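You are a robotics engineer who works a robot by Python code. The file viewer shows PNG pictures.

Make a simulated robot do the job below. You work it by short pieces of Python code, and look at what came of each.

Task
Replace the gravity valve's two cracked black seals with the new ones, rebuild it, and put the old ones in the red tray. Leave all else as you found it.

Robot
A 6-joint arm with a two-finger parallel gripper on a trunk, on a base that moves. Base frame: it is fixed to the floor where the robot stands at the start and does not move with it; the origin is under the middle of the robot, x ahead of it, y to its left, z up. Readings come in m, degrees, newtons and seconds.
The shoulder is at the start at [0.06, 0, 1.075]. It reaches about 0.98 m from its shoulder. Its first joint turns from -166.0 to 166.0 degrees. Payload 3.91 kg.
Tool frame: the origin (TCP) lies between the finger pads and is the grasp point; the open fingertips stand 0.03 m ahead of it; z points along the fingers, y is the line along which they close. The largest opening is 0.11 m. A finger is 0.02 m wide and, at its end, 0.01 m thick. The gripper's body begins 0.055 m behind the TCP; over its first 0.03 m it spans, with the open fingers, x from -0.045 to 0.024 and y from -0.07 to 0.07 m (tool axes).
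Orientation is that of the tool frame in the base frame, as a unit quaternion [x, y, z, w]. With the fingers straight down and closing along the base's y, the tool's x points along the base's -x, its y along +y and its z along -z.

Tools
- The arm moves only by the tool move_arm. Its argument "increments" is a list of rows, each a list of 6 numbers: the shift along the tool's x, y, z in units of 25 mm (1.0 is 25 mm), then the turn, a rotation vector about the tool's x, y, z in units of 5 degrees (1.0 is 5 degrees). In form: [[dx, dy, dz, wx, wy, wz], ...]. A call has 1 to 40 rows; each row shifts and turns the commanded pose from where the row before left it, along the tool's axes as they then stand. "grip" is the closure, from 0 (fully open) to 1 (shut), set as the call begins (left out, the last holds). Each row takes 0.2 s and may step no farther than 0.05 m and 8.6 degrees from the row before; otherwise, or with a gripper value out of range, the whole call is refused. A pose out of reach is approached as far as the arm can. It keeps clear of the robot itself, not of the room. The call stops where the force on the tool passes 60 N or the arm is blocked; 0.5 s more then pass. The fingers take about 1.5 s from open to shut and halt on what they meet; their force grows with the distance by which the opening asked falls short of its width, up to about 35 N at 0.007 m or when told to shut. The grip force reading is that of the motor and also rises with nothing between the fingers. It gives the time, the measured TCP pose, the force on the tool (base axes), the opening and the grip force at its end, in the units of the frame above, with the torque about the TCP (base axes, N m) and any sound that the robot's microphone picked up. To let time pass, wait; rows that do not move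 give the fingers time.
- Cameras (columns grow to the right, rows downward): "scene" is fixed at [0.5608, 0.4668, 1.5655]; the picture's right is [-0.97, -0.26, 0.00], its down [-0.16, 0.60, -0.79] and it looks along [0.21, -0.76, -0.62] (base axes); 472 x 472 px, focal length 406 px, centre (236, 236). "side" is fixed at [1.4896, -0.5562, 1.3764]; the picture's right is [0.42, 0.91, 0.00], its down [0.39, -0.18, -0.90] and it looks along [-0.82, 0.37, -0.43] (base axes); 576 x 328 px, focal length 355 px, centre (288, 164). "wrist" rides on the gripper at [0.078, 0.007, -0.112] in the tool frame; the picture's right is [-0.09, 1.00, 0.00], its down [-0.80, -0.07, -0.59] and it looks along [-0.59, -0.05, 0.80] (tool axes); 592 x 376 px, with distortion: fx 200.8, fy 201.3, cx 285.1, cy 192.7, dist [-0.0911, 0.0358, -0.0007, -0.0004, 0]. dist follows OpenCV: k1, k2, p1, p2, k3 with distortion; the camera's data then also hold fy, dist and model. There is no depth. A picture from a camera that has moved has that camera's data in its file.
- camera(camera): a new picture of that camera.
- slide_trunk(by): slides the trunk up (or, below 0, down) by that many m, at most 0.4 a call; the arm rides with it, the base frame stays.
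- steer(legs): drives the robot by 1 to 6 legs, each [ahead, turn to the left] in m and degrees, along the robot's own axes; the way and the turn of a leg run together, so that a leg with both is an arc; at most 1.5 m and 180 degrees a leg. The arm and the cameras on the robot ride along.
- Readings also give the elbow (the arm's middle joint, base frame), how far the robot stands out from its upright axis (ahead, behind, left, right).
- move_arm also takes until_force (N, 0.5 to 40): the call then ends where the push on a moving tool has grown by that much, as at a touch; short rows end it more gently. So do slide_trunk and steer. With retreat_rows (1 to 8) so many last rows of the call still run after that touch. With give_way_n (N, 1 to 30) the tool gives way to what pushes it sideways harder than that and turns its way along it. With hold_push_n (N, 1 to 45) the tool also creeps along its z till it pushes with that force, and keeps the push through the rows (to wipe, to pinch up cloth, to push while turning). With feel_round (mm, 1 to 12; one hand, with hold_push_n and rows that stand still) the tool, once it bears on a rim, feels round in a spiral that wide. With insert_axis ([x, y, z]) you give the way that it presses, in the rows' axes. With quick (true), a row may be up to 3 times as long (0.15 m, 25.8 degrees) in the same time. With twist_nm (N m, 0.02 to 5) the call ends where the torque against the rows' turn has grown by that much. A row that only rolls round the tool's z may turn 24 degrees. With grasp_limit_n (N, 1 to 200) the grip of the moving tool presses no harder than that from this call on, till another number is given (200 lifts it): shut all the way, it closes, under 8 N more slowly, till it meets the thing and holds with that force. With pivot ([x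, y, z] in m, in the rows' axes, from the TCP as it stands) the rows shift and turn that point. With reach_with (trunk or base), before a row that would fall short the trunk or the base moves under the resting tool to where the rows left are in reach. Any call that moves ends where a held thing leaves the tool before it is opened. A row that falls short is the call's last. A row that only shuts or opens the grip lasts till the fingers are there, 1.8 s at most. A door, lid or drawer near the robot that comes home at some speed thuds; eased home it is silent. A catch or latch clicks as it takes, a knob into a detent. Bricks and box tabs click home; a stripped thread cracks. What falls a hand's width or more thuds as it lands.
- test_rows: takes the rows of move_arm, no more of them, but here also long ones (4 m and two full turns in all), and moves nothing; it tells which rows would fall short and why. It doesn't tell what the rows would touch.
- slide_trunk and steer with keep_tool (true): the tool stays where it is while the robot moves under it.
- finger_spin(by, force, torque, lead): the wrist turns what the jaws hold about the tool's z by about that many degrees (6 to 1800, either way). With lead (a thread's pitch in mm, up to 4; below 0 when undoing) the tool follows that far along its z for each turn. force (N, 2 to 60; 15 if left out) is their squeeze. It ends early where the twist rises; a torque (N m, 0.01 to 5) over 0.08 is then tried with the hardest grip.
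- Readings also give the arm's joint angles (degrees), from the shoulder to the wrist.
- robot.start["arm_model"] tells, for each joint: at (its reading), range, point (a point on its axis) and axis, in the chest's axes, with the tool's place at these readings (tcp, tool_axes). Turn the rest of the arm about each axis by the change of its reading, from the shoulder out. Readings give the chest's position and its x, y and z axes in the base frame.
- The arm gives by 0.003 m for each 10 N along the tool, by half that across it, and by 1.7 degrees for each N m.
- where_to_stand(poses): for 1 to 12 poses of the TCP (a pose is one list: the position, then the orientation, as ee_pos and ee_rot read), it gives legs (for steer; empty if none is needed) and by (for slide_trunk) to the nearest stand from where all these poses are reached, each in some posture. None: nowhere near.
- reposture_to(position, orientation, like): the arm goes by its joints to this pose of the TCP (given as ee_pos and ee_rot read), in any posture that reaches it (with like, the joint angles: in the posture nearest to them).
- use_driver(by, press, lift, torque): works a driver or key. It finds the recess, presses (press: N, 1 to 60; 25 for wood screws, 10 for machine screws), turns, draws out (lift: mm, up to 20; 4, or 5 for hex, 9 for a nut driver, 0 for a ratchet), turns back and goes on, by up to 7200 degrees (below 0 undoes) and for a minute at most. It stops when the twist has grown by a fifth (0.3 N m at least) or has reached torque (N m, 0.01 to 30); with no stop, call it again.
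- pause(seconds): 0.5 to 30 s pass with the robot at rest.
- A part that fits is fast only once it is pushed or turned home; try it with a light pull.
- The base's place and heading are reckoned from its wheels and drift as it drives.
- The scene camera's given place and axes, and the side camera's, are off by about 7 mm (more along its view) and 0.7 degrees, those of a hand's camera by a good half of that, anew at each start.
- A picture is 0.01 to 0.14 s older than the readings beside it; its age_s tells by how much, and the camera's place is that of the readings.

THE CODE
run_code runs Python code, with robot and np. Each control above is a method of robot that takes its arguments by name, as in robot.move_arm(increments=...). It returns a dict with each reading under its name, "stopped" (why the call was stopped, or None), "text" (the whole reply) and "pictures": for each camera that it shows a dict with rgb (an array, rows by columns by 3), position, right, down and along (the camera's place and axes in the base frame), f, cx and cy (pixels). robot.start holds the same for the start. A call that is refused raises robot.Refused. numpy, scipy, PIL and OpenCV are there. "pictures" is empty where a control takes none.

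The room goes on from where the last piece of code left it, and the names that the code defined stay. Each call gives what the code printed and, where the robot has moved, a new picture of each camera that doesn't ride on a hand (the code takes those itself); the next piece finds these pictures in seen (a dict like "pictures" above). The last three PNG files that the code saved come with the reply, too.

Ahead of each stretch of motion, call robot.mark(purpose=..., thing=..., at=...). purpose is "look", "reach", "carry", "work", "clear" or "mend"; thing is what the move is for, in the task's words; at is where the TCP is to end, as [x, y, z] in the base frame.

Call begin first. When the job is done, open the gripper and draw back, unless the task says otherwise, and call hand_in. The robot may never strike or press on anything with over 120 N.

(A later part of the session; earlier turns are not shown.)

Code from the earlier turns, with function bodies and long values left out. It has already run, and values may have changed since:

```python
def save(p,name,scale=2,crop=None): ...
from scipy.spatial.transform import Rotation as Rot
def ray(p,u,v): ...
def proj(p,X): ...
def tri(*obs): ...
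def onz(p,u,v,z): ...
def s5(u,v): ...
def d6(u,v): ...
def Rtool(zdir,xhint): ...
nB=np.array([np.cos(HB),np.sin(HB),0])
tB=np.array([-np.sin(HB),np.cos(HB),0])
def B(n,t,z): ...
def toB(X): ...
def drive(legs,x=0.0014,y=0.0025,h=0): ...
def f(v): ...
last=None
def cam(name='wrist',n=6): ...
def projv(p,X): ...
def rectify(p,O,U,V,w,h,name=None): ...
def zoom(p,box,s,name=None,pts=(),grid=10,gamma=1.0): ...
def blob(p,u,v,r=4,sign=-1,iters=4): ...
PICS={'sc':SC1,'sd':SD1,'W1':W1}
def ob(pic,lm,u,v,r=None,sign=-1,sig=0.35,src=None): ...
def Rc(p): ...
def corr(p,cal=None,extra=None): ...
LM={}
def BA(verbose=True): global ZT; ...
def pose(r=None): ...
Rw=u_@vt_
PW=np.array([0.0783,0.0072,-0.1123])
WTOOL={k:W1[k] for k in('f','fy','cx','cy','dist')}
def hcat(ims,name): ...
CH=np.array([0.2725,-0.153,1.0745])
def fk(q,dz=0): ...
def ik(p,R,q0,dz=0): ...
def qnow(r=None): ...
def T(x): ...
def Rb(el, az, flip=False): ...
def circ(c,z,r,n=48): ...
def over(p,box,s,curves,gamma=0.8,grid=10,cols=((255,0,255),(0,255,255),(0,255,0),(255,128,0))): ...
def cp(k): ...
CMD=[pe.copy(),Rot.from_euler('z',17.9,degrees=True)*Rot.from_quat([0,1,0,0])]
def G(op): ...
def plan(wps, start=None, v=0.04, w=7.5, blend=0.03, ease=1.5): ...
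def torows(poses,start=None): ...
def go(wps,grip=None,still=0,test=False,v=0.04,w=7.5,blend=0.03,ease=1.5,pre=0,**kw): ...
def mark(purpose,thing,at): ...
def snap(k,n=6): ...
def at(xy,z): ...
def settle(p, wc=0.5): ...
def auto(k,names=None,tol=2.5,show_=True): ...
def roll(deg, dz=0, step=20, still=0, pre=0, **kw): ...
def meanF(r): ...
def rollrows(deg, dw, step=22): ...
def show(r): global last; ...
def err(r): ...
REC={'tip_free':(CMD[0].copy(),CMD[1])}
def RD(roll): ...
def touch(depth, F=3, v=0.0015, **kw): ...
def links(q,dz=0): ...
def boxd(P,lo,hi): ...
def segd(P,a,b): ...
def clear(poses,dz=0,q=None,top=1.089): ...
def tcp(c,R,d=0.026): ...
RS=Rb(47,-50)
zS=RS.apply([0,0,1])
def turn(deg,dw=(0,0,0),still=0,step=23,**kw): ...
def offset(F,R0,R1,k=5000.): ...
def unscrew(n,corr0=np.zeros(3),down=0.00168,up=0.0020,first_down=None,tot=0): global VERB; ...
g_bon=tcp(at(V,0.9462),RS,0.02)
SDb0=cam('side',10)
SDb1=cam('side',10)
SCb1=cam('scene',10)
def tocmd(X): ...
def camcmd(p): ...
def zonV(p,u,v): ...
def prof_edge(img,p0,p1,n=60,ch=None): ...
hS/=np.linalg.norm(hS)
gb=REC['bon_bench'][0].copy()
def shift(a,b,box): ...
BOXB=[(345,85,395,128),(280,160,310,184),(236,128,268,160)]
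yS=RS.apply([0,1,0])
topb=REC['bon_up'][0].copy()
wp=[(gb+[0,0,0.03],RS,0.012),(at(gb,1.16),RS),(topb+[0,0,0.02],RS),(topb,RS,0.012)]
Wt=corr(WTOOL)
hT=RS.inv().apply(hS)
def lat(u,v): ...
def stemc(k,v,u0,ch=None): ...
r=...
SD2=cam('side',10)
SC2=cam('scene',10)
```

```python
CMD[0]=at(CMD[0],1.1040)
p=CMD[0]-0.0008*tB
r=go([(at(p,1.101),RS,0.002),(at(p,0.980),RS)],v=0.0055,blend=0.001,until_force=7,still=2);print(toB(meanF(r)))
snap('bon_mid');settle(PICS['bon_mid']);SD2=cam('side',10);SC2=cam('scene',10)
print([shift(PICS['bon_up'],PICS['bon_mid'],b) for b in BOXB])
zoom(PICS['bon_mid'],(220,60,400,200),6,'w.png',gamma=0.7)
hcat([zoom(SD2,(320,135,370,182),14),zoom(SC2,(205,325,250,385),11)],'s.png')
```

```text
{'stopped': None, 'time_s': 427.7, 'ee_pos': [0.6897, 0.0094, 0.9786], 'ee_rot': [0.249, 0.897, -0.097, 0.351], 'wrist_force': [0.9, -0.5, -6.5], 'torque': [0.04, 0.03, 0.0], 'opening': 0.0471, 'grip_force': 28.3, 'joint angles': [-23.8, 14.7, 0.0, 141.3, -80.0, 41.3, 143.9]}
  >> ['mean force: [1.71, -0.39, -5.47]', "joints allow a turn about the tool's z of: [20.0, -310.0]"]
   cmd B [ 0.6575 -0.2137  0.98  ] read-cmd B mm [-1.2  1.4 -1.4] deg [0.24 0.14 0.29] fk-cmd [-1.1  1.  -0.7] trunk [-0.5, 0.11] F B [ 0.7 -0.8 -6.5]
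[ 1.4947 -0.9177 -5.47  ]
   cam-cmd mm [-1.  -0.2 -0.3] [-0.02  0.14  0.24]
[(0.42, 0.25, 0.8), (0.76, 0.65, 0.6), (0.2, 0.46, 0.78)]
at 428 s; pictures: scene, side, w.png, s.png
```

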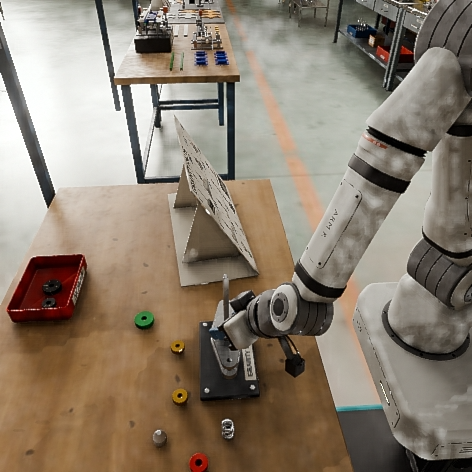

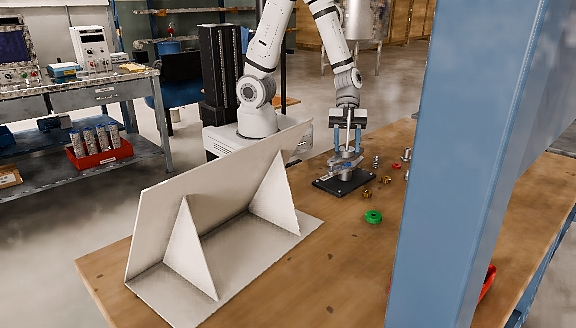

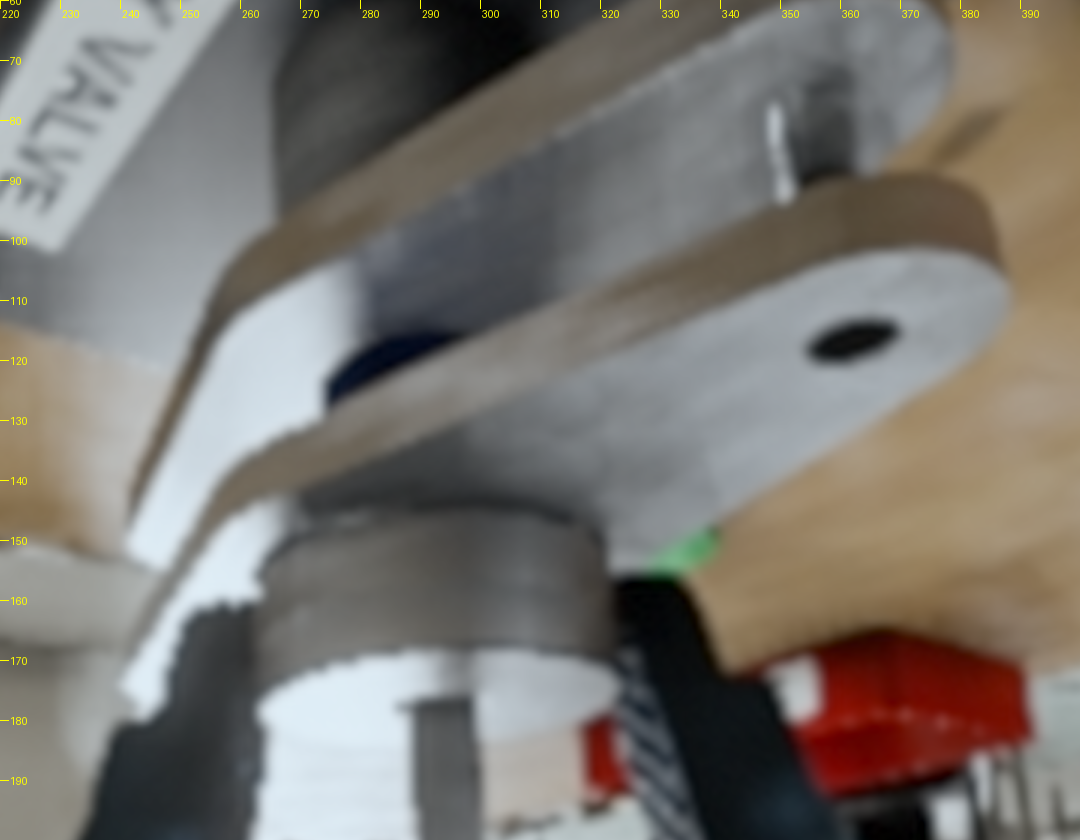

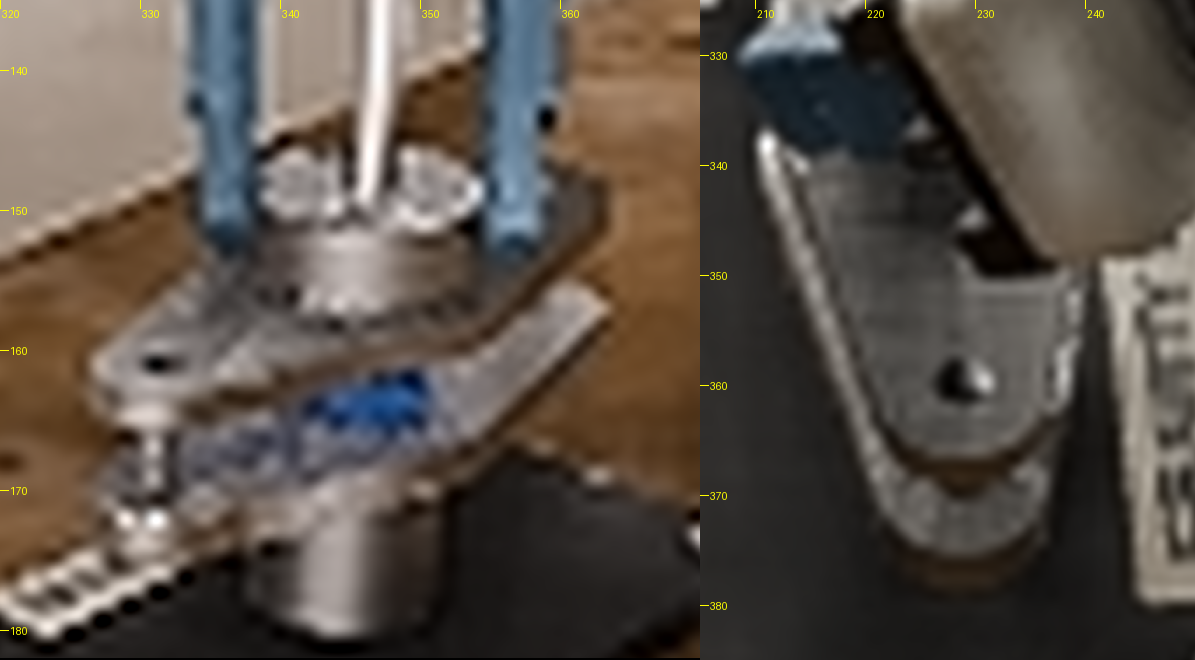

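```python
p=CMD[0]+0.0004*nB
go([(at(p,0.978),RS)])
r=touch(0.022,F=11,v=0.0015)
snap('bon_dn');settle(PICS['bon_dn']);SD2=cam('side',10);SC2=cam('scene',10)
print([shift(PICS['bon_on'],PICS['bon_dn'],b) for b in BOXB],shift(PICS['bon_on'],PICS['bon_dn'],(255,70,320,110)))
hcat([zoom(PICS[k],(220,60,400,200),4,gamma=0.7) for k in('bon_on','bon_dn')],'w.png')
hcat([zoom(P,(320,140,370,182),12) for P in(SDb0,SD2)],'s.png')
```

```text
{'stopped': None, 'time_s': 428.2, 'ee_pos': [0.6908, 0.0106, 0.9772], 'ee_rot': [0.248, 0.897, -0.098, 0.352], 'wrist_force': [0.2, 0.1, -5.4], 'torque': [0.06, 0.06, 0.01], 'opening': 0.0471, 'grip_force': 27.9, 'joint angles': [-23.8, 15.1, 0.0, 141.2, -80.3, 41.3, 144.4]}
  >> ["joints allow a turn about the tool's z of: [20.0, -310.0]"]
   cmd B [ 0.6579 -0.2137  0.978 ] read-cmd B mm [-0.2  2.2 -0.8] deg [0.05 0.14 0.36] fk-cmd [-0.7  1.2 -0.5] trunk [-0.5, 0.11] F B [ 0.2  0.  -5.4]
{'stopped': "stopped in row 15: the force on the tool changed by as much as was asked; the commanded pose now lies on the row's line, as far along as the tool got", 'time_s': 431.7, 'ee_pos': [0.6914, 0.0092, 0.9582], 'ee_rot': [0.246, 0.898, -0.094, 0.353], 'wrist_force': [1.7, 0.5, -6.5], 'torque': [0.03, 0.04, 0.06], 'opening': 0.0468, 'grip_force': 28.3, 'joint angles': [-23.6, 17.8, 0.0, 141.9, -84.7, 40.5, 149.6]}
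  >> ["joints allow a turn about the tool's z of: [20.0, -320.0]", "stopped in row 15: the force on the tool changed by as much as was asked; the commanded pose now lies on the row's line, as far along as the tool got"]
   cmd B [ 0.6579 -0.2137  0.956 ] read-cmd B mm [-0.1  0.7  2.2] deg [ 0.3  -0.11  0.77] fk-cmd [-1.3  0.4  3.8] trunk [-0.5, 0.11] F B [ 1.8 -0.1 -6.5]
   !! STOPPED: CMD reset to reading
   touch at z 0.959
   cam-cmd mm [-1.6  0.7  1. ] [0.16 0.02 0.57]
[(0.42, 0.37, 0.87), (0.33, 0.25, 0.95), (0.03, 0.22, 0.97)] (0.08, 0.33, 0.85)
at 432 s; pictures: scene, side, w.png, s.png
```

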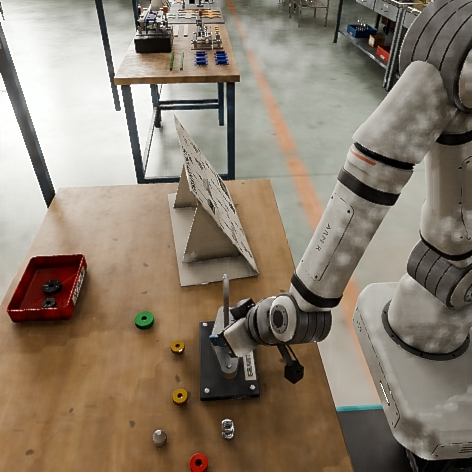

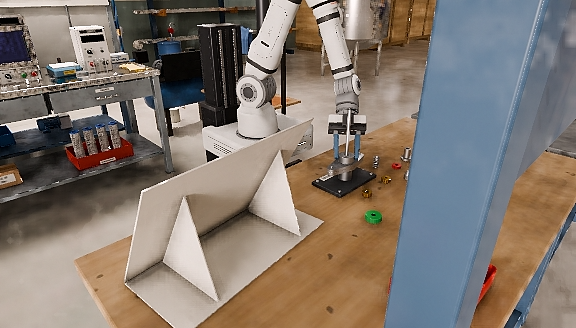

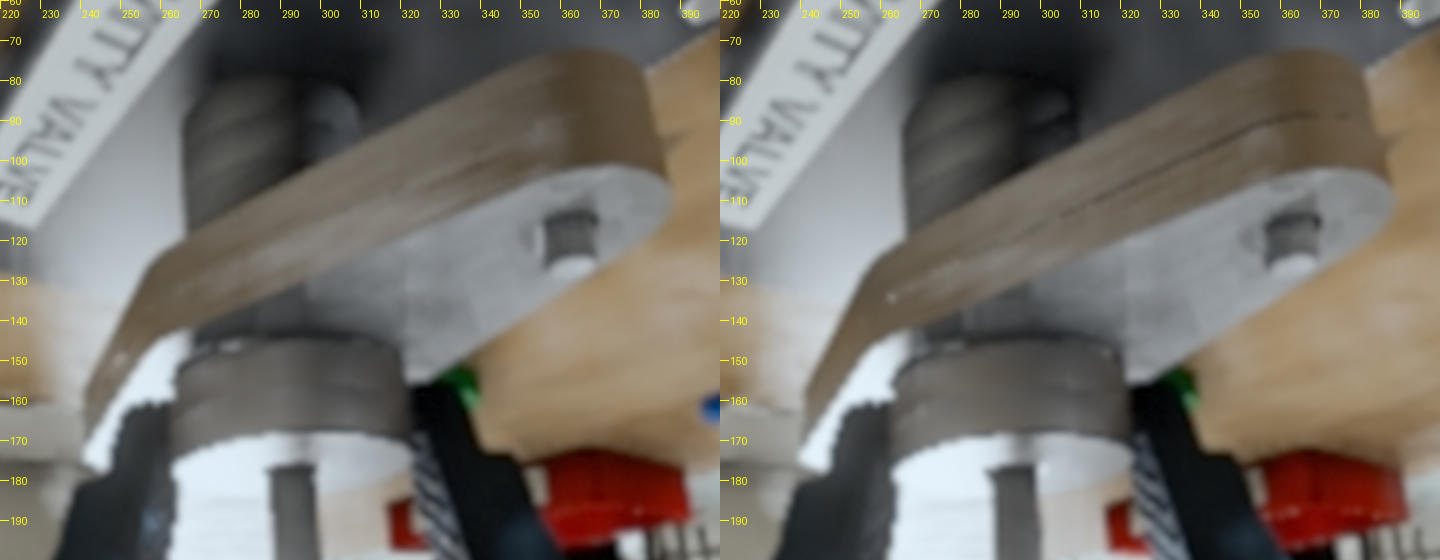

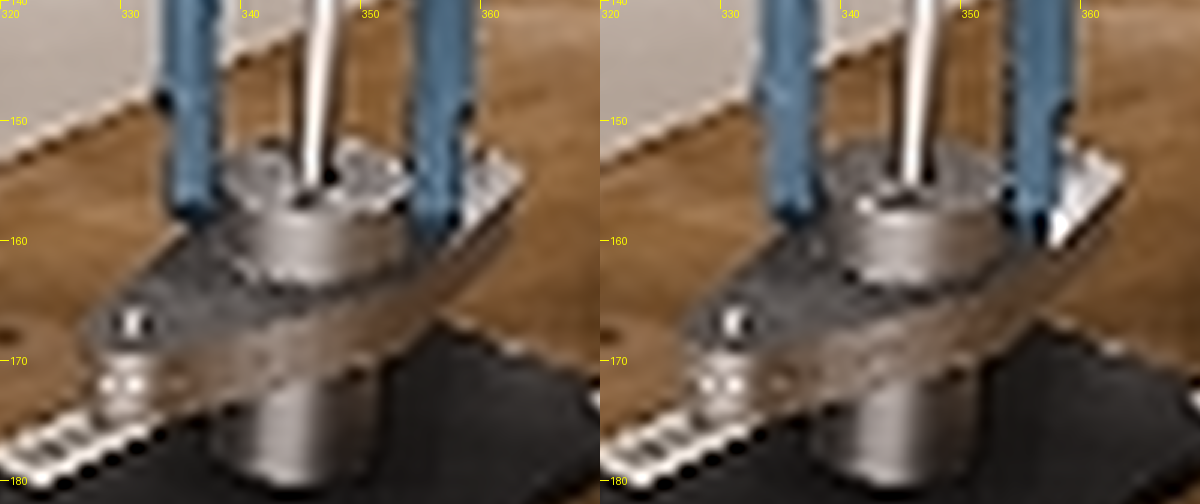

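```python
CMD[0]=at(CMD[0],0.9603)
mark('work','bonnet (press home)',CMD[0]-[0,0,0.003])
r=go([(CMD[0]-[0,0,0.003],RS)],still=2,v=0.0015,ease=0)
mark('clear','bonnet',CMD[0]-0.04*zS)
VERB=False;go([],grip=G(0.058),still=1);VERB=True
snap('bon_seated')
gR=REC['nutR_bench'][0].copy()
mark('reach','right thumb nut',gR)
wp=[(CMD[0]-0.04*zS+[0,0,0.004],RS,0.02),(g_bon-0.10*zS,RS),(B(0.70,-0.09,1.07),RD(15)),(B(0.77,-0.21,1.05),RD(-70)),(at(gR,0.96),RD(-112)),(at(gR,0.915),RD(-112),0.02)]
clear(plan(wp,blend=0.04,w=8.2))
hcat([zoom(PICS[k],(220,60,400,200),4,gamma=0.7) for k in('bon_on','bon_seated')],'w.png')
```

```text
{'stopped': None, 'time_s': 432.8, 'ee_pos': [0.6913, 0.0096, 0.9578], 'ee_rot': [0.244, 0.896, -0.097, 0.357], 'wrist_force': [2.3, -3.4, 5.0], 'torque': [-0.34, 0.14, 0.0], 'opening': 0.0468, 'grip_force': 27.7, 'joint angles': [-24.0, 18.2, 0.0, 141.7, -84.9, 41.2, 150.0]}
  >> ['mean force: [2.53, -3.91, 3.66]', "joints allow a turn about the tool's z of: [20.0, -320.0]"]
   cmd B [ 0.6579 -0.2137  0.9573] read-cmd B mm [-0.   1.1  0.5] deg [-0.32 -0.3   0.84] fk-cmd [-0.2  1.6  2.5] trunk [-0.5, 0.11] F B [ 1.1 -4.   5. ]
  n 29 stem mm {'upper': 241, 'fore': 40, 'wrist': 56, 'body': 21, 'box': 19, 'cam': 58} sign 84 cam ikerr 0 qmin [ -33.    4.  106.  -83.   37. -114.] qmax [  1.  32. 142.  -0.  55. 149.] dq [ 4.  5.  5. 11.  4. 17.]
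at 434 s; pictures: scene, side, w.png
```

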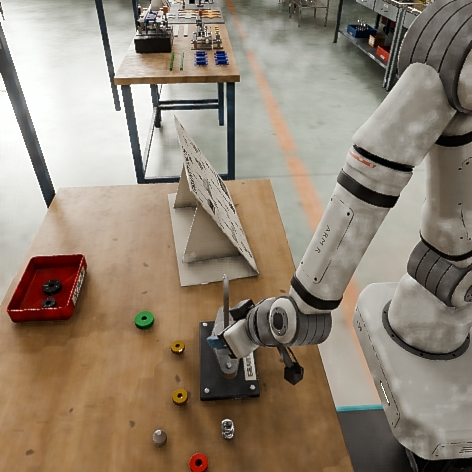

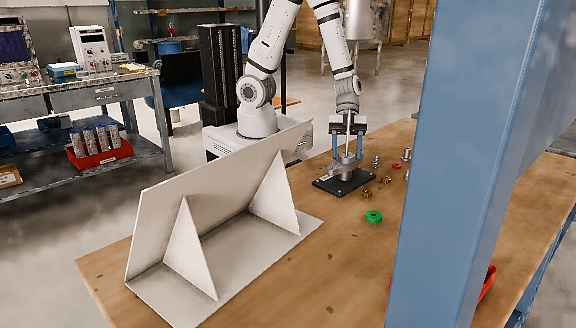

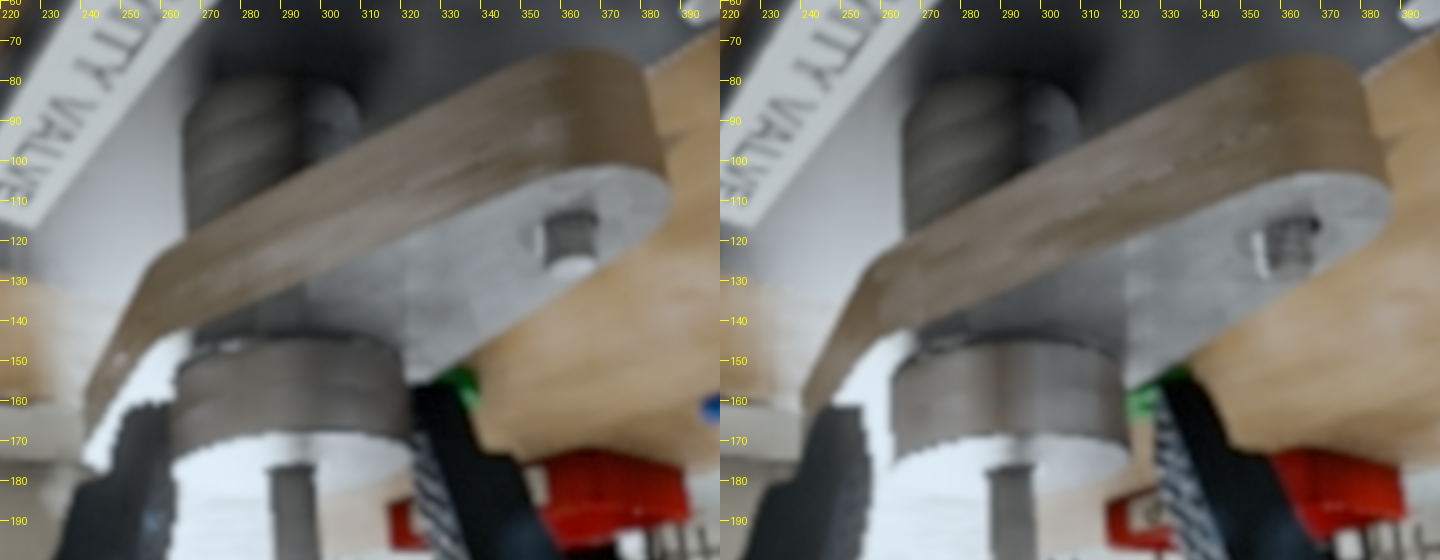

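```python
go(wp,blend=0.04,w=8.2)
go([(gR,RD(-112))],v=0.008,grip=G(0.037))
snap('nutR_pre2')
BOXN=(274,150,312,192)
print(shift(PICS['nutR_rel'],PICS['nutR_pre2'],BOXN))
hcat([zoom(PICS[k],(260,135,325,200),7,gamma=0.8) for k in('nutR_up','nutR_rel','nutR_pre2')],'w.png')
```

```text
{'stopped': None, 'time_s': 440.5, 'ee_pos': [0.8029, 0.0089, 0.9145], 'ee_rot': [0.91, -0.415, -0.003, 0.002], 'wrist_force': [0.5, 0.7, 0.3], 'torque': [0.01, 0.01, -0.02], 'opening': 0.058, 'grip_force': 0.0, 'joint angles': [1.1, 32.1, 0.0, 111.2, 0.0, 37.0, -114.0]}
  >> ["joints allow a turn about the tool's z of: [280.0, -50.0]"]
   cmd B [ 0.765 -0.25   0.915] read-cmd B mm [-1.6  1.  -0.5] deg [0.07 0.41 0.27] fk-cmd [-1.3  1.4 -0.3] trunk [-0.5, 0.11] F B [0.7 0.5 0.3]
{'stopped': None, 'time_s': 441.9, 'ee_pos': [0.8033, 0.0119, 0.8933], 'ee_rot': [0.91, -0.415, -0.003, 0.002], 'wrist_force': [0.2, 0.2, 0.7], 'torque': [0.02, 0.03, -0.01], 'opening': 0.037, 'grip_force': 0.0, 'joint angles': [1.0, 34.5, 0.0, 111.3, 0.0, 34.6, -113.9]}
  >> ["joints allow a turn about the tool's z of: [280.0, -50.0]"]
   cmd B [ 0.765  -0.25    0.8946] read-cmd B mm [-0.3  3.7 -1.3] deg [0.07 0.41 0.27] fk-cmd [-0.7  2.3 -1.1] trunk [-0.5, 0.11] F B [0.3 0.1 0.7]
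(-0.33, -2.1, 0.94)
at 442 s; pictures: scene, side, w.png
```

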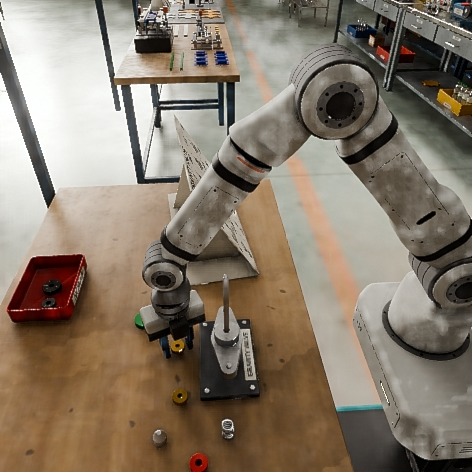

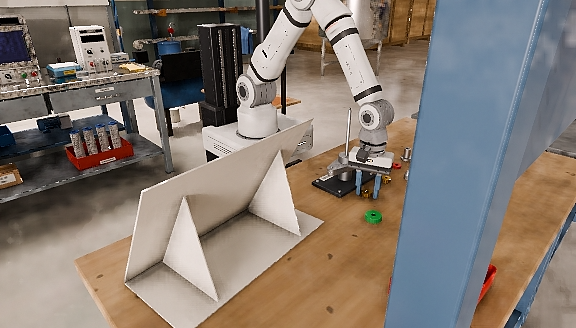

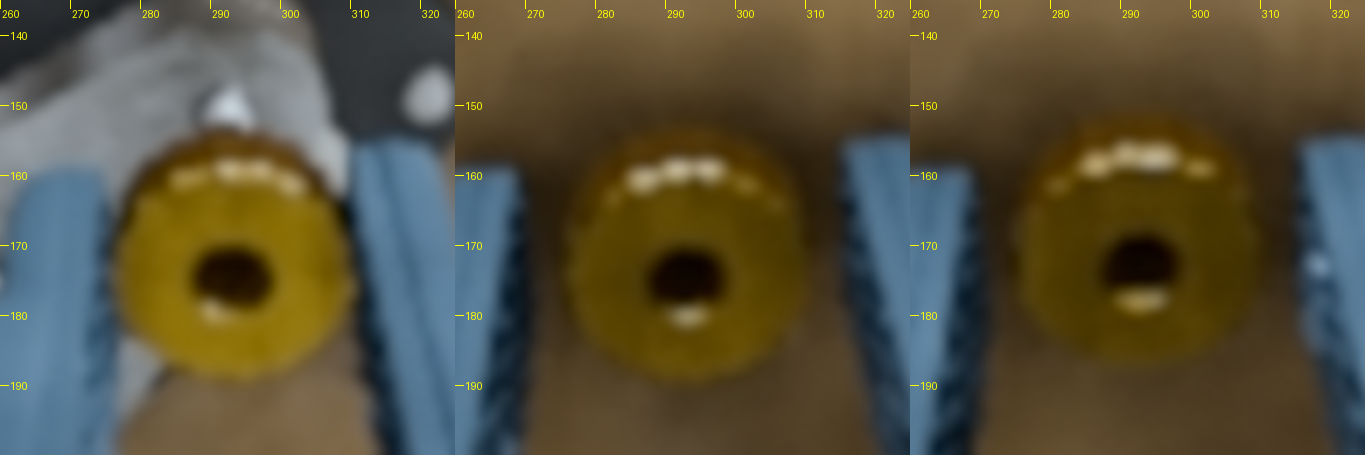

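```python
def resync(p=None):
    r=last;ps=[pose(r)[0],fk(qnow(r),r['chest position'][2]-CH[2])[0]];Rs=[pose(r)[1]]
    if p is not None:
        raw=p.get('raw',p);Rcam=Rot.from_matrix(Rc(raw)@Rw.T);ps.append(raw['position']-Rcam.apply(PW));Rs.append(Rcam)
    P=np.mean(ps,0);R=Rot.concatenate(Rs).mean()
    print('   resync mm',np.round(toB(P-CMD[0])*1000,1),'deg',np.round(toB(np.degrees((R*CMD[1].inv()).as_rotvec())),2));CMD[:]=[P,R]
resync(PICS['nutR_pre2'])
def pix2xy(du,dv,z=0.021,dz=0):
    # shift in the tool's x,y of a point at tool height z for a picture shift, given a known change dz of that height
    X=np.array([0,0,z]);u,v=proj(Wt,X);o,d=ray(Wt,u+du,v+dv);Y=o+d*(z+dz-o[2])/d[2];return np.array([Y[0],Y[1],0])
zref=0.8947
d=pix2xy(-0.33,-2.1,dz=CMD[0][2]-zref);print(d*1000)
tgt=at(CMD[0]+CMD[1].apply(d),zref-0.0005)
go([(tgt,RD(-111.7))]);snap('nutR_pre2');print(shift(PICS['nutR_rel'],PICS['nutR_pre2'],BOXN))
r=go([],grip=1.0,still=2,grasp_limit_n=18)
snap('nutR_g');print(shift(PICS['nutR_bench'],PICS['nutR_g'],BOXN))
```

```text
resync mm [-0.7  3.2 -1.3] deg [0.09 0.34 0.29]
[ 2.7333 -0.115   0.    ]
{'stopped': None, 'time_s': 442.3, 'ee_pos': [0.8056, 0.0078, 0.8946], 'ee_rot': [0.908, -0.419, 0.0, -0.001], 'wrist_force': [0.2, 0.1, 0.0], 'torque': [0.01, 0.0, 0.01], 'opening': 0.037, 'grip_force': 0.0, 'joint angles': [1.3, 34.3, 0.0, 111.5, 0.0, 34.0, -113.8]}
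  >> ["joints allow a turn about the tool's z of: [280.0, -60.0]"]
   cmd B [ 0.7655 -0.2493  0.8942] read-cmd B mm [ 0.1 -1.6  0.4] deg [ 0.08 -0.08  0.06] fk-cmd [-0.2 -1.1  0.1] trunk [-0.5, 0.11] F B [0.2 0.  0. ]
(-0.81, 1.11, 0.93)
{'stopped': None, 'time_s': 443.5, 'ee_pos': [0.8059, 0.0081, 0.8947], 'ee_rot': [0.908, -0.419, 0.0, -0.001], 'wrist_force': [-0.8, 0.3, 0.5], 'torque': [-0.05, 0.0, -0.02], 'opening': 0.0267, 'grip_force': 15.7, 'joint angles': [1.3, 34.4, 0.0, 111.3, 0.0, 34.2, -113.7]}
  >> ['mean force: [-0.18, -0.15, 0.24]', "joints allow a turn about the tool's z of: [280.0, -60.0]"]
   cmd B [ 0.7655 -0.2493  0.8942] read-cmd B mm [ 0.5 -1.4  0.5] deg [ 0.08 -0.08  0.06] fk-cmd [ 0.5 -1.1  0.2] trunk [-0.5, 0.11] F B [-0.7  0.5  0.5]
(0.12, 1.2, 0.93)
at 444 s; pictures: scene, side
```

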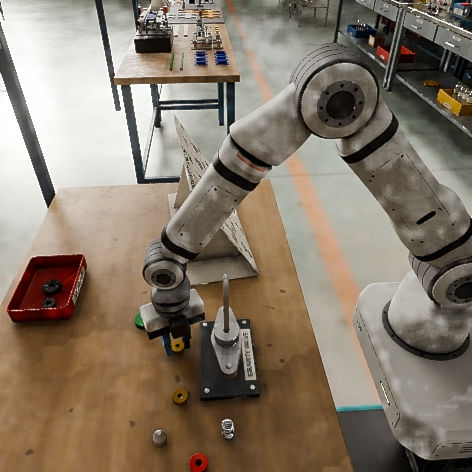

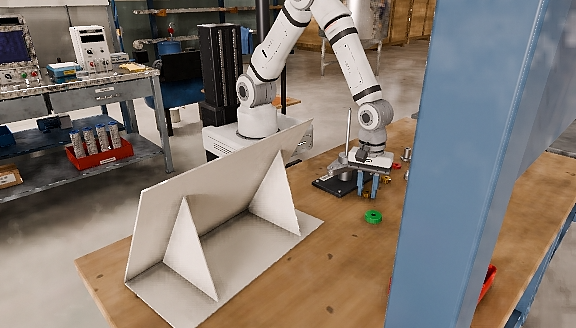

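```python
CMD[0]=CMD[0]+B(0.0001,-0.0011,0.0002)
offN=pix2xy(0.1,1.15,dz=0.0);print(offN*1000)
NR=at(LM['nutR'],0);NL=at(LM['nutL'],0)
def overstud(N,z,roll,off): return at(N,z)-RD(roll).apply(off)
mark('carry','right thumb nut (onto its stud)',at(NR,0.967))
wp=[(at(CMD[0],0.96),RD(-112),0.025),(B(0.735,-0.283,0.992),RD(-135)),(overstud(NR,0.989,-140,offN),RD(-140),0.025),(overstud(NR,0.975,-140,offN),RD(-140),0.008)]
clear(plan(wp,blend=0.02))
go(wp,blend=0.02)
snap('nutR_over');settle(PICS['nutR_over'])
def handoff(ref,cur,feats,dz):
    # offset of the hand (tool x,y) against a reference picture, from features (box, tool height in ref) and the known rise dz
    out=[]
    for box,z in feats:
        s=shift(ref,cur,box)
        if s[0]=='far': out.append(s);continue
        u,v=(box[0]+box[2])/2,(box[1]+box[3])/2
        o,d=ray(Wt,u,v);A=o+d*(z-o[2])/d[2];o,d=ray(Wt,u+s[0],v+s[1]);Bq=o+d*(z+dz-o[2])/d[2]
        out.append((np.round((A-Bq)[:2]*1000,1).tolist(),s[2]))
    return out
print('in hand',shift(PICS['nutR_free'],PICS['nutR_over'],(278,156,308,190)))
fe=[((274,130,312,148),0.968-0.925),((316,146,340,166),0.968-0.873),((225,135,268,158),0.968-0.925)]
print(handoff(PICS['nutR_free'],PICS['nutR_over'],fe,0.975-0.9685))
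fe=[((274,124,312,143),0.9888-0.925),((314,138,338,158),0.9888-0.873)]
hcat([zoom(PICS[k],(240,110,345,215),4.5,gamma=0.8) for k in('nutR_free','nutR_over','nutR_up')],'w.png')
```

```text
[-1.0695  0.0095  0.    ]
  n 11 stem mm {'upper': 236, 'fore': 36, 'wrist': 24, 'body': 12, 'box': 14, 'cam': 69} sign 46 cam ikerr 0 qmin [   1.   15.  110.   -0.   36. -148.] qmax [   7.   33.  126.   -0.   44. -114.] dq [2. 3. 4. 0. 3. 9.]
{'stopped': None, 'time_s': 446.2, 'ee_pos': [0.7239, -0.059, 0.974], 'ee_rot': [0.983, -0.186, 0.003, -0.001], 'wrist_force': [0.0, 0.4, -1.0], 'torque': [-0.03, 0.02, 0.0], 'opening': 0.0267, 'grip_force': 16.0, 'joint angles': [7.3, 15.7, 0.0, 126.8, 0.0, 37.2, -147.8]}
  >> ["joints allow a turn about the tool's z of: [320.0, -20.0]"]
   cmd B [ 0.6671 -0.2892  0.975 ] read-cmd B mm [-0.4  1.2 -1. ] deg [-0.07 -0.36 -0.13] fk-cmd [-1.1  0.3 -0.8] trunk [-0.5, 0.11] F B [ 0.1  0.4 -1. ]
   cam-cmd mm [-0.6 -0.  -0.9] [ 0.1  -0.39 -0.04]
in hand (-0.15, 1.48, 0.84)
[([0.6, 0.5], 0.9), ([0.8, -0.2], 0.89), ([0.7, 0.7], 0.95)]
at 446 s; pictures: scene, side, w.png
```

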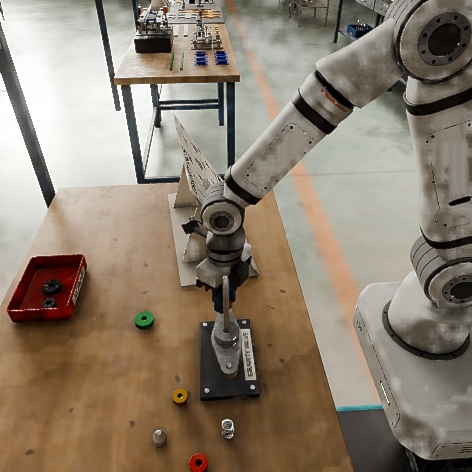

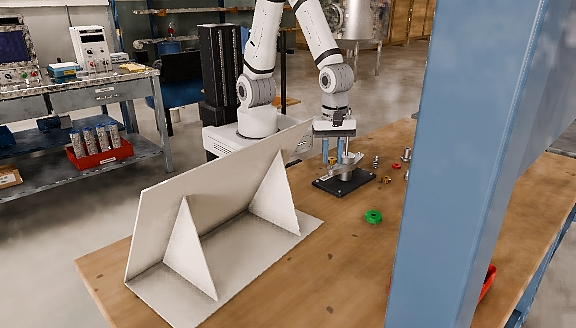

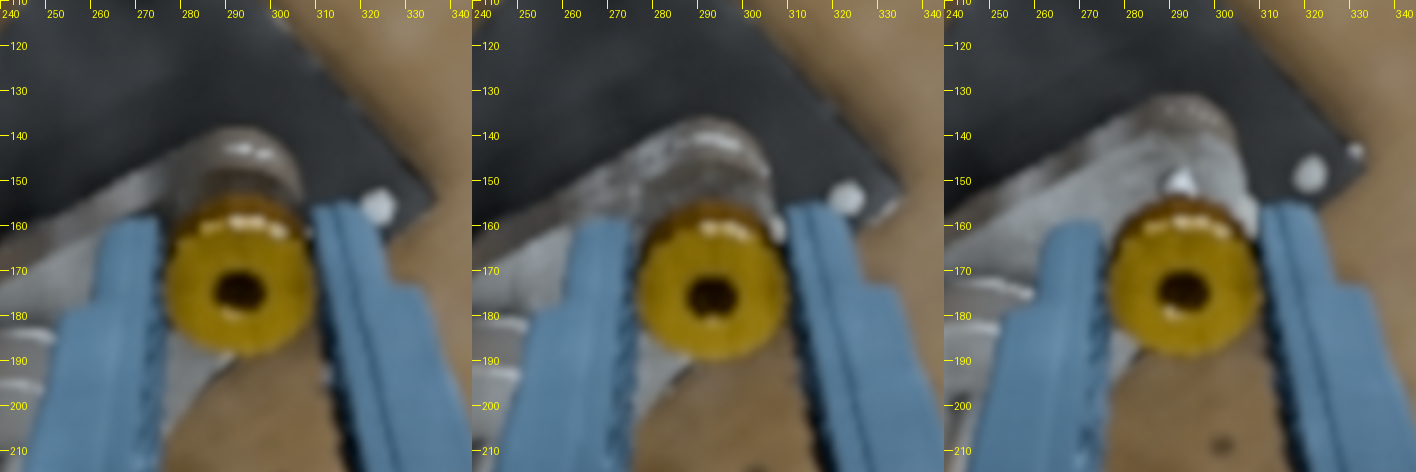

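```python
CMD[1]=Rot.from_rotvec(np.radians(-0.2)*tB)*CMD[1]
offN=np.array([-0.0012,0,0])
go([(CMD[0]+RD(-140).apply([0.0005,-0.0003,0])-[0,0,0.001],RD(-140))])
r=touch(0.012,F=3.5,v=0.001)
mark('work','right thumb nut (screw on)',at(NR,0.962))
def pivturn(deg,off,dz,step=12,still=2,**kw):
    c=CMD[0]+CMD[1].apply(off);n=int(np.ceil(abs(deg)/step));ps=[]
    for i in range(1,n+1):
        R=CMD[1]*Rot.from_euler('z',deg*i/n,degrees=True);ps.append((c-R.apply(off)+[0,0,dz*min(1,2.5*i/n)],R))
    r=show(robot.move_arm(increments=torows(ps)+[[0.]*6]*still,**kw))
    if r['stopped']: resync()
    else: CMD[:]=[ps[-1][0],ps[-1][1]]
    err(r);return r
r=pivturn(100,offN,-0.0016,step=8.4,twist_nm=0.3);print(toB(meanF(r)))
snap('nutR_1');hcat([zoom(PICS[k],(240,110,345,215),6,gamma=0.8) for k in('nutR_on','nutR_1')],'w.png')
```

```text
{'stopped': None, 'time_s': 446.8, 'ee_pos': [0.725, -0.0595, 0.9728], 'ee_rot': [0.983, -0.186, -0.001, 0.0], 'wrist_force': [-0.3, 0.4, 0.5], 'torque': [0.01, -0.03, 0.05], 'opening': 0.0267, 'grip_force': 14.9, 'joint angles': [7.3, 16.0, 0.0, 126.4, -0.1, 37.7, -147.7]}
  >> ["joints allow a turn about the tool's z of: [320.0, -20.0]"]
   cmd B [ 0.6677 -0.2893  0.974 ] read-cmd B mm [-0.1  0.5 -1.2] deg [ 0.06  0.1  -0.13] fk-cmd [-0.7  0.  -0.1] trunk [-0.5, 0.11] F B [-0.2  0.5  0.5]
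{'stopped': "stopped in row 10: the force on the tool changed by as much as was asked; the commanded pose now lies on the row's line, as far along as the tool got", 'time_s': 449.3, 'ee_pos': [0.7243, -0.0596, 0.9672], 'ee_rot': [0.983, -0.185, -0.001, 0.0], 'wrist_force': [-0.7, 0.6, 0.0], 'torque': [0.01, 0.02, 0.01], 'opening': 0.0267, 'grip_force': 15.8, 'joint angles': [7.3, 16.8, 0.0, 126.6, 0.0, 36.7, -147.8]}
  >> ["joints allow a turn about the tool's z of: [320.0, -20.0]", "stopped in row 10: the force on the tool changed by as much as was asked; the commanded pose now lies on the row's line, as far along as the tool got"]
   cmd B [ 0.6677 -0.2893  0.962 ] read-cmd B mm [-0.8  0.6  5.2] deg [ 0.06  0.1  -0.02] fk-cmd [-0.2  0.2  5.4] trunk [-0.5, 0.11] F B [-0.5  0.8  0. ]
   !! STOPPED: CMD reset to reading
   touch at z 0.9673
{'stopped': None, 'time_s': 452.2, 'ee_pos': [0.7234, -0.0592, 0.9668], 'ee_rot': [-0.49, 0.872, 0.0, 0.0], 'wrist_force': [2.8, 1.4, 3.6], 'torque': [0.04, 0.06, -0.01], 'opening': 0.0267, 'grip_force': 15.4, 'joint angles': [7.3, 16.6, 0.0, 126.9, 0.0, 36.4, -47.8]}
  >> ['mean force: [2.73, 0.43, 3.24]', "joints allow a turn about the tool's z of: [220.0, -120.0]"]
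   cmd B [ 0.6659 -0.2893  0.9657] read-cmd B mm [0.4 1.3 1.1] deg [-0.    0.   -0.03] fk-cmd [0.6 0.4 1.9] trunk [-0.5, 0.11] F B [3.1 0.4 3.6]
[ 2.7237 -0.468   3.24  ]
at 452 s; pictures: scene, side, w.png
```

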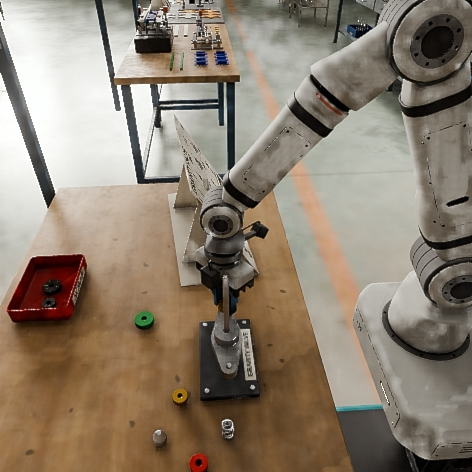

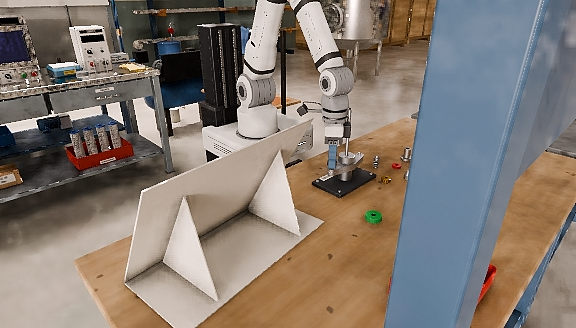

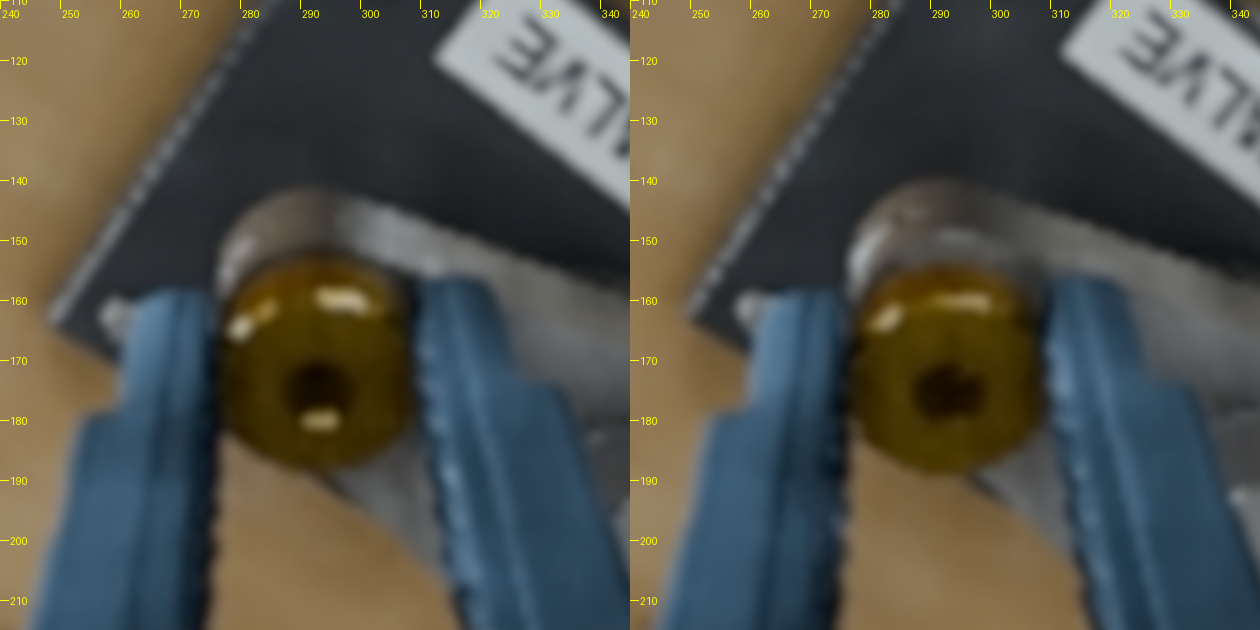

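```python
r=go([(CMD[0]+[0,0,0.003]+0.0003*nB,CMD[1])],v=0.0015,ease=0,still=3);print(toB(meanF(r)))
```

```text
{'stopped': None, 'time_s': 453.5, 'ee_pos': [0.7234, -0.0592, 0.9668], 'ee_rot': [-0.489, 0.873, 0.0, 0.0], 'wrist_force': [2.3, 0.8, -4.8], 'torque': [0.09, 0.08, -0.05], 'opening': 0.0267, 'grip_force': 15.7, 'joint angles': [7.3, 16.5, 0.0, 127.0, 0.0, 36.4, -47.8]}
  >> ['mean force: [3.61, 0.37, -4.69]', "joints allow a turn about the tool's z of: [220.0, -120.0]"]
   cmd B [ 0.6662 -0.2893  0.9687] read-cmd B mm [ 0.1  1.3 -1.9] deg [ 0.    0.   -0.19] fk-cmd [-0.4  0.5 -0.9] trunk [-0.5, 0.11] F B [ 2.4  0.  -4.8]
[ 3.5381 -0.8069 -4.69  ]
at 454 s; pictures: scene, side
```

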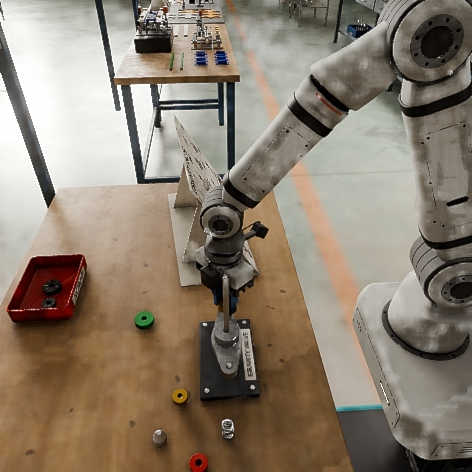

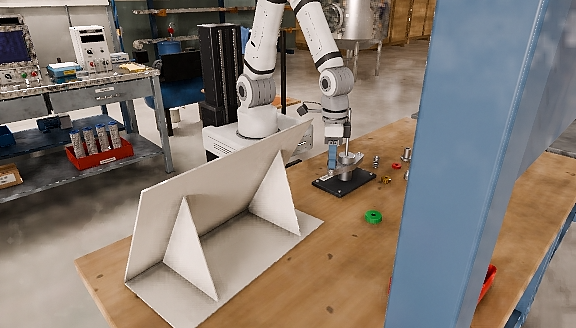

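```python
def screw(n,axis,z,tot,step=23,tw=0.25,limit=200,lead=0.00035,span=100,op=0.035):
    global VERB
    VERB=False;r=None
    for i in range(n):
        go([],grip=G(op),still=1)
        turn(-span,at(axis,z)-CMD[0])
        go([],grip=1.0,still=1,grasp_limit_n=limit)
        r=turn(span,(0,0,-lead),step=step,twist_nm=tw);tot+=span*r['frac'];z=CMD[0][2]
        print(round(tot),'t',r['time_s'],'F',np.round(toB(np.array(r['wrist_force'])),1),'Tz',r['torque'][2],'z',r['ee_pos'][2],'cmd',toB(CMD[0]),'op',r['opening'])
        if r['stopped'] or abs(r['torque'][2])>0.15: break
    VERB=True;return tot,z
axR=B(0.6669,-0.2888,0)
tR,zR=screw(11,axR,0.9665,100)
snap('nutR_2');hcat([zoom(PICS[k],(240,110,345,215),6,gamma=0.8) for k in('nutR_on','nutR_2')],'w.png')
```

```text
200 t 458.8 F [ 2.5  3.5 -0.7] Tz 0.02 z 0.967 cmd [ 0.6669 -0.2888  0.9662] op 0.0269
300 t 463.4 F [3.  2.5 0. ] Tz 0.05 z 0.9651 cmd [ 0.6669 -0.2888  0.9658] op 0.0266
400 t 469.1 F [ 2.4  3.8 -0.5] Tz 0.03 z 0.9669 cmd [ 0.6669 -0.2888  0.9655] op 0.0264
500 t 473.7 F [2.3 4.  0.3] Tz 0.08 z 0.9641 cmd [ 0.6669 -0.2888  0.9651] op 0.0268
600 t 478.3 F [2.5 3.  0.7] Tz 0.02 z 0.9645 cmd [ 0.6669 -0.2888  0.9648] op 0.0266
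700 t 483.2 F [2.6 4.2 0.8] Tz 0.03 z 0.9636 cmd [ 0.6669 -0.2888  0.9644] op 0.0264
800 t 488.2 F [2.4 3.3 0.2] Tz -0.01 z 0.9635 cmd [ 0.6669 -0.2888  0.9641] op 0.0266
900 t 492.8 F [0.3 4.  0.2] Tz 0.02 z 0.964 cmd [ 0.6669 -0.2888  0.9637] op 0.0265
1000 t 497.2 F [-1.1  1.2  0.5] Tz 0.05 z 0.964 cmd [ 0.6669 -0.2888  0.9634] op 0.0264
1100 t 502.3 F [-1.5  0.5 -0.5] Tz -0.04 z 0.9623 cmd [ 0.6669 -0.2888  0.963 ] op 0.0268
1200 t 507.4 F [ 3.3  3.6 -0.4] Tz 0.04 z 0.9623 cmd [ 0.6669 -0.2888  0.9627] op 0.0267
at 507 s; pictures: scene, side, w.png
```

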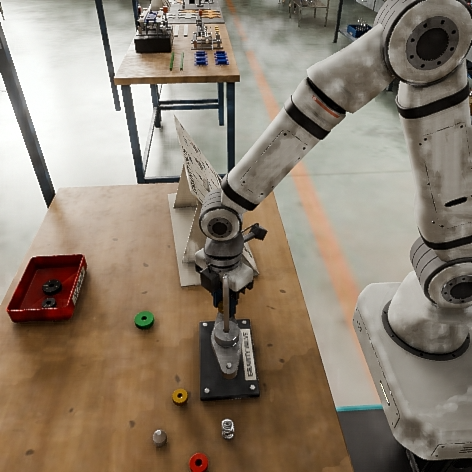

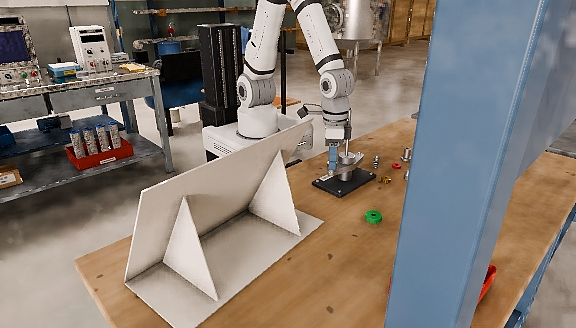

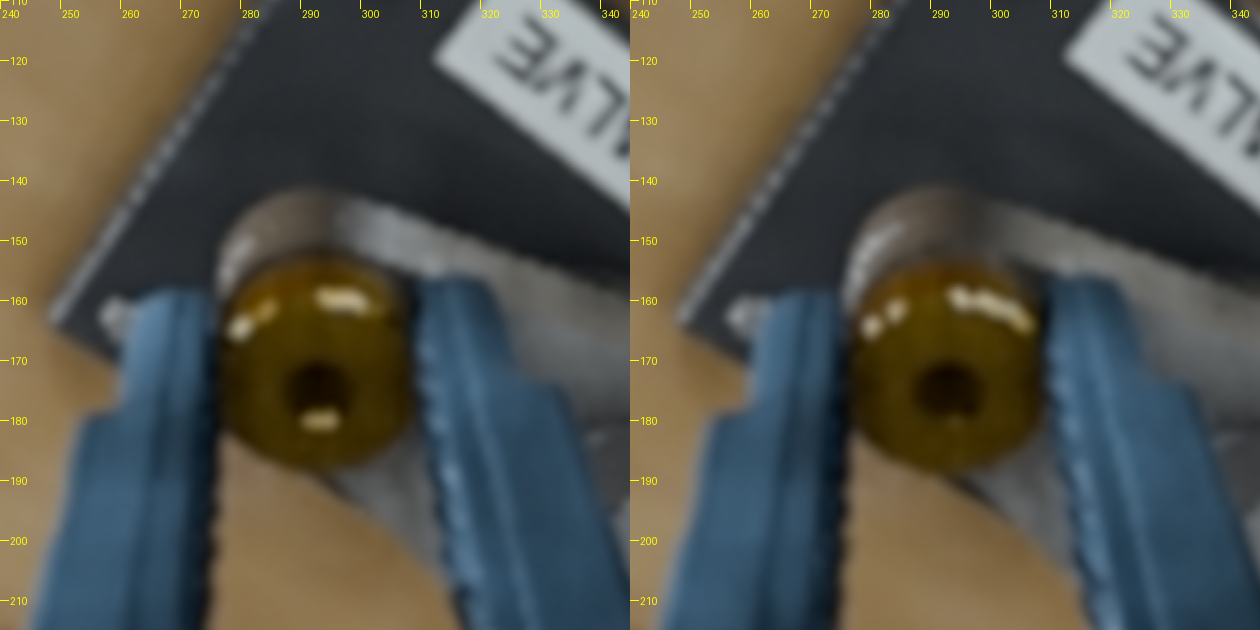

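```python
e=offset(B(2.5,3.5,0),RD(-140),RD(-40));print(toB(e)*1000)
axR=axR+0.7*e
tR,zR=screw(4,axR,zR-0.0004,tR,step=9,tw=0.3,limit=25)
print(last['text'])
```

```text
[0.5437 0.7367 0.    ]
1300 t 513.8 F [-0.8 -0.6  1.3] Tz 0.0 z 0.9623 cmd [ 0.6673 -0.2883  0.9619] op 0.0268
1400 t 520.1 F [2.1 2.5 0.2] Tz 0.05 z 0.9615 cmd [ 0.6673 -0.2883  0.9616] op 0.0273
{'stopped': 'stopped in row 12: the torque grew by the amount asked; the commanded pose is now the measured one', 'time_s': 527.3, 'ee_pos': [0.7231, -0.0584, 0.9607], 'ee_rot': [-0.624, 0.782, 0.0, -0.001], 'wrist_force': [-2.5, 0.0, 1.8], 'torque': [0.0, -0.22, -0.04], 'opening': 0.0263, 'grip_force': 20.5, 'joint angles': [7.2, 17.4, 0.0, 126.9, -0.3, 35.9, -66.0]}
  >> ["joints allow a turn about the tool's z of: [240.0, -100.0]", 'stopped in row 12: the torque grew by the amount asked; the commanded pose is now the measured one']
   !! turned only 81.5
   cmd B [ 0.6673 -0.2883  0.9613] read-cmd B mm [-1.1  1.1 -0.6] deg [-0.04  0.11 -0.  ] fk-cmd [-0.6 -0.5  0.3] trunk [-0.5, 0.11] F B [-2.4  0.8  1.8]
1482 t 527.3 F [-2.4  0.8  1.8] Tz -0.04 z 0.9607 cmd [ 0.6673 -0.2883  0.9613] op 0.0263
time_s: 527.3
ee_pos: [0.7231, -0.0584, 0.9607]
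ee_rot: [-0.624, 0.782, 0.0, -0.001]
wrist_force: [-2.5, 0.0, 1.8]
torque: [0.0, -0.22, -0.04]
opening: 0.0263
grip_force: 20.5
joint angles: [7.2, 17.4, 0.0, 126.9, -0.3, 35.9, -66.0]
elbow: [0.4848, -0.1055, 1.4466]
joints allow a turn about the tool's z of: [240.0, -100.0]
trunk travel left (down, up): [-0.5, 0.11]
robot x, y, heading: [0.272, -0.153, 17.9]
stands out: [0.519, 0.26, 0.263, 0.263]
chest position: [0.2724, -0.1527, 1.0744]
chest axes: [[0.9508, 0.3098, 0.0], [-0.3098, 0.9508, 0.0001], [0.0, -0.0001, 1.0]]
stopped in row 12: the torque grew by the amount asked; the commanded pose is now the measured one
at 527 s; pictures: scene, side
```

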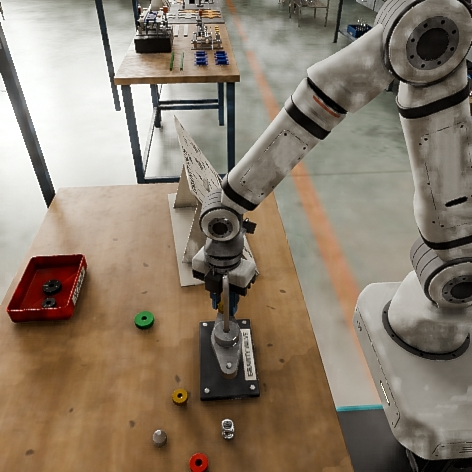

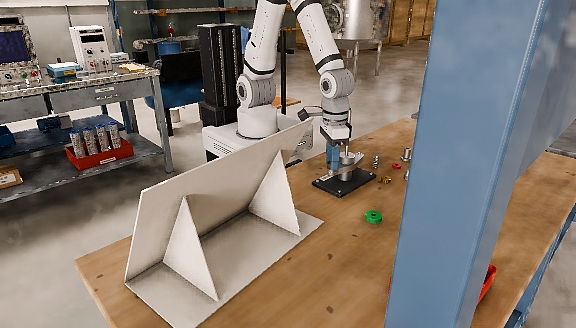

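```python
resync()
def snug(target=0.42,n=6,d=1.5):
    global VERB
    VERB=False
    for i in range(n):
        r=turn(d,still=2,grip=1.0,grasp_limit_n=200)
        print('  snug',r['joint angles'][6],'T',r['torque'],'op',r['opening'],r['grip_force'])
        if r['torque'][2]>target: break
    VERB=True
snug()
snap('nutR_t');print(shift(PICS['nutR_on'],PICS['nutR_t'],(280,160,306,190)))
hcat([zoom(PICS[k],(240,110,345,215),6,gamma=0.8) for k in('nutR_on','nutR_t')],'w.png')
```

```text
resync mm [-0.8  0.3 -0.1] deg [-0.04  0.11 -0.  ]
  snug -65.4 T [0.03, 0.01, 0.38] op 0.0264 33.9
  snug -63.8 T [-0.08, 0.12, 0.25] op 0.0264 33.8
  snug -62.3 T [0.02, -0.04, 0.37] op 0.0264 34.5
  snug -60.9 T [0.06, 0.02, 0.42] op 0.0265 34.4
  snug -59.6 T [-0.02, -0.04, 0.39] op 0.0265 34.9
  snug -58.3 T [0.08, 0.04, 0.54] op 0.0265 33.7
(0.25, 0.19, 0.61)
at 533 s; pictures: scene, side, w.png
```

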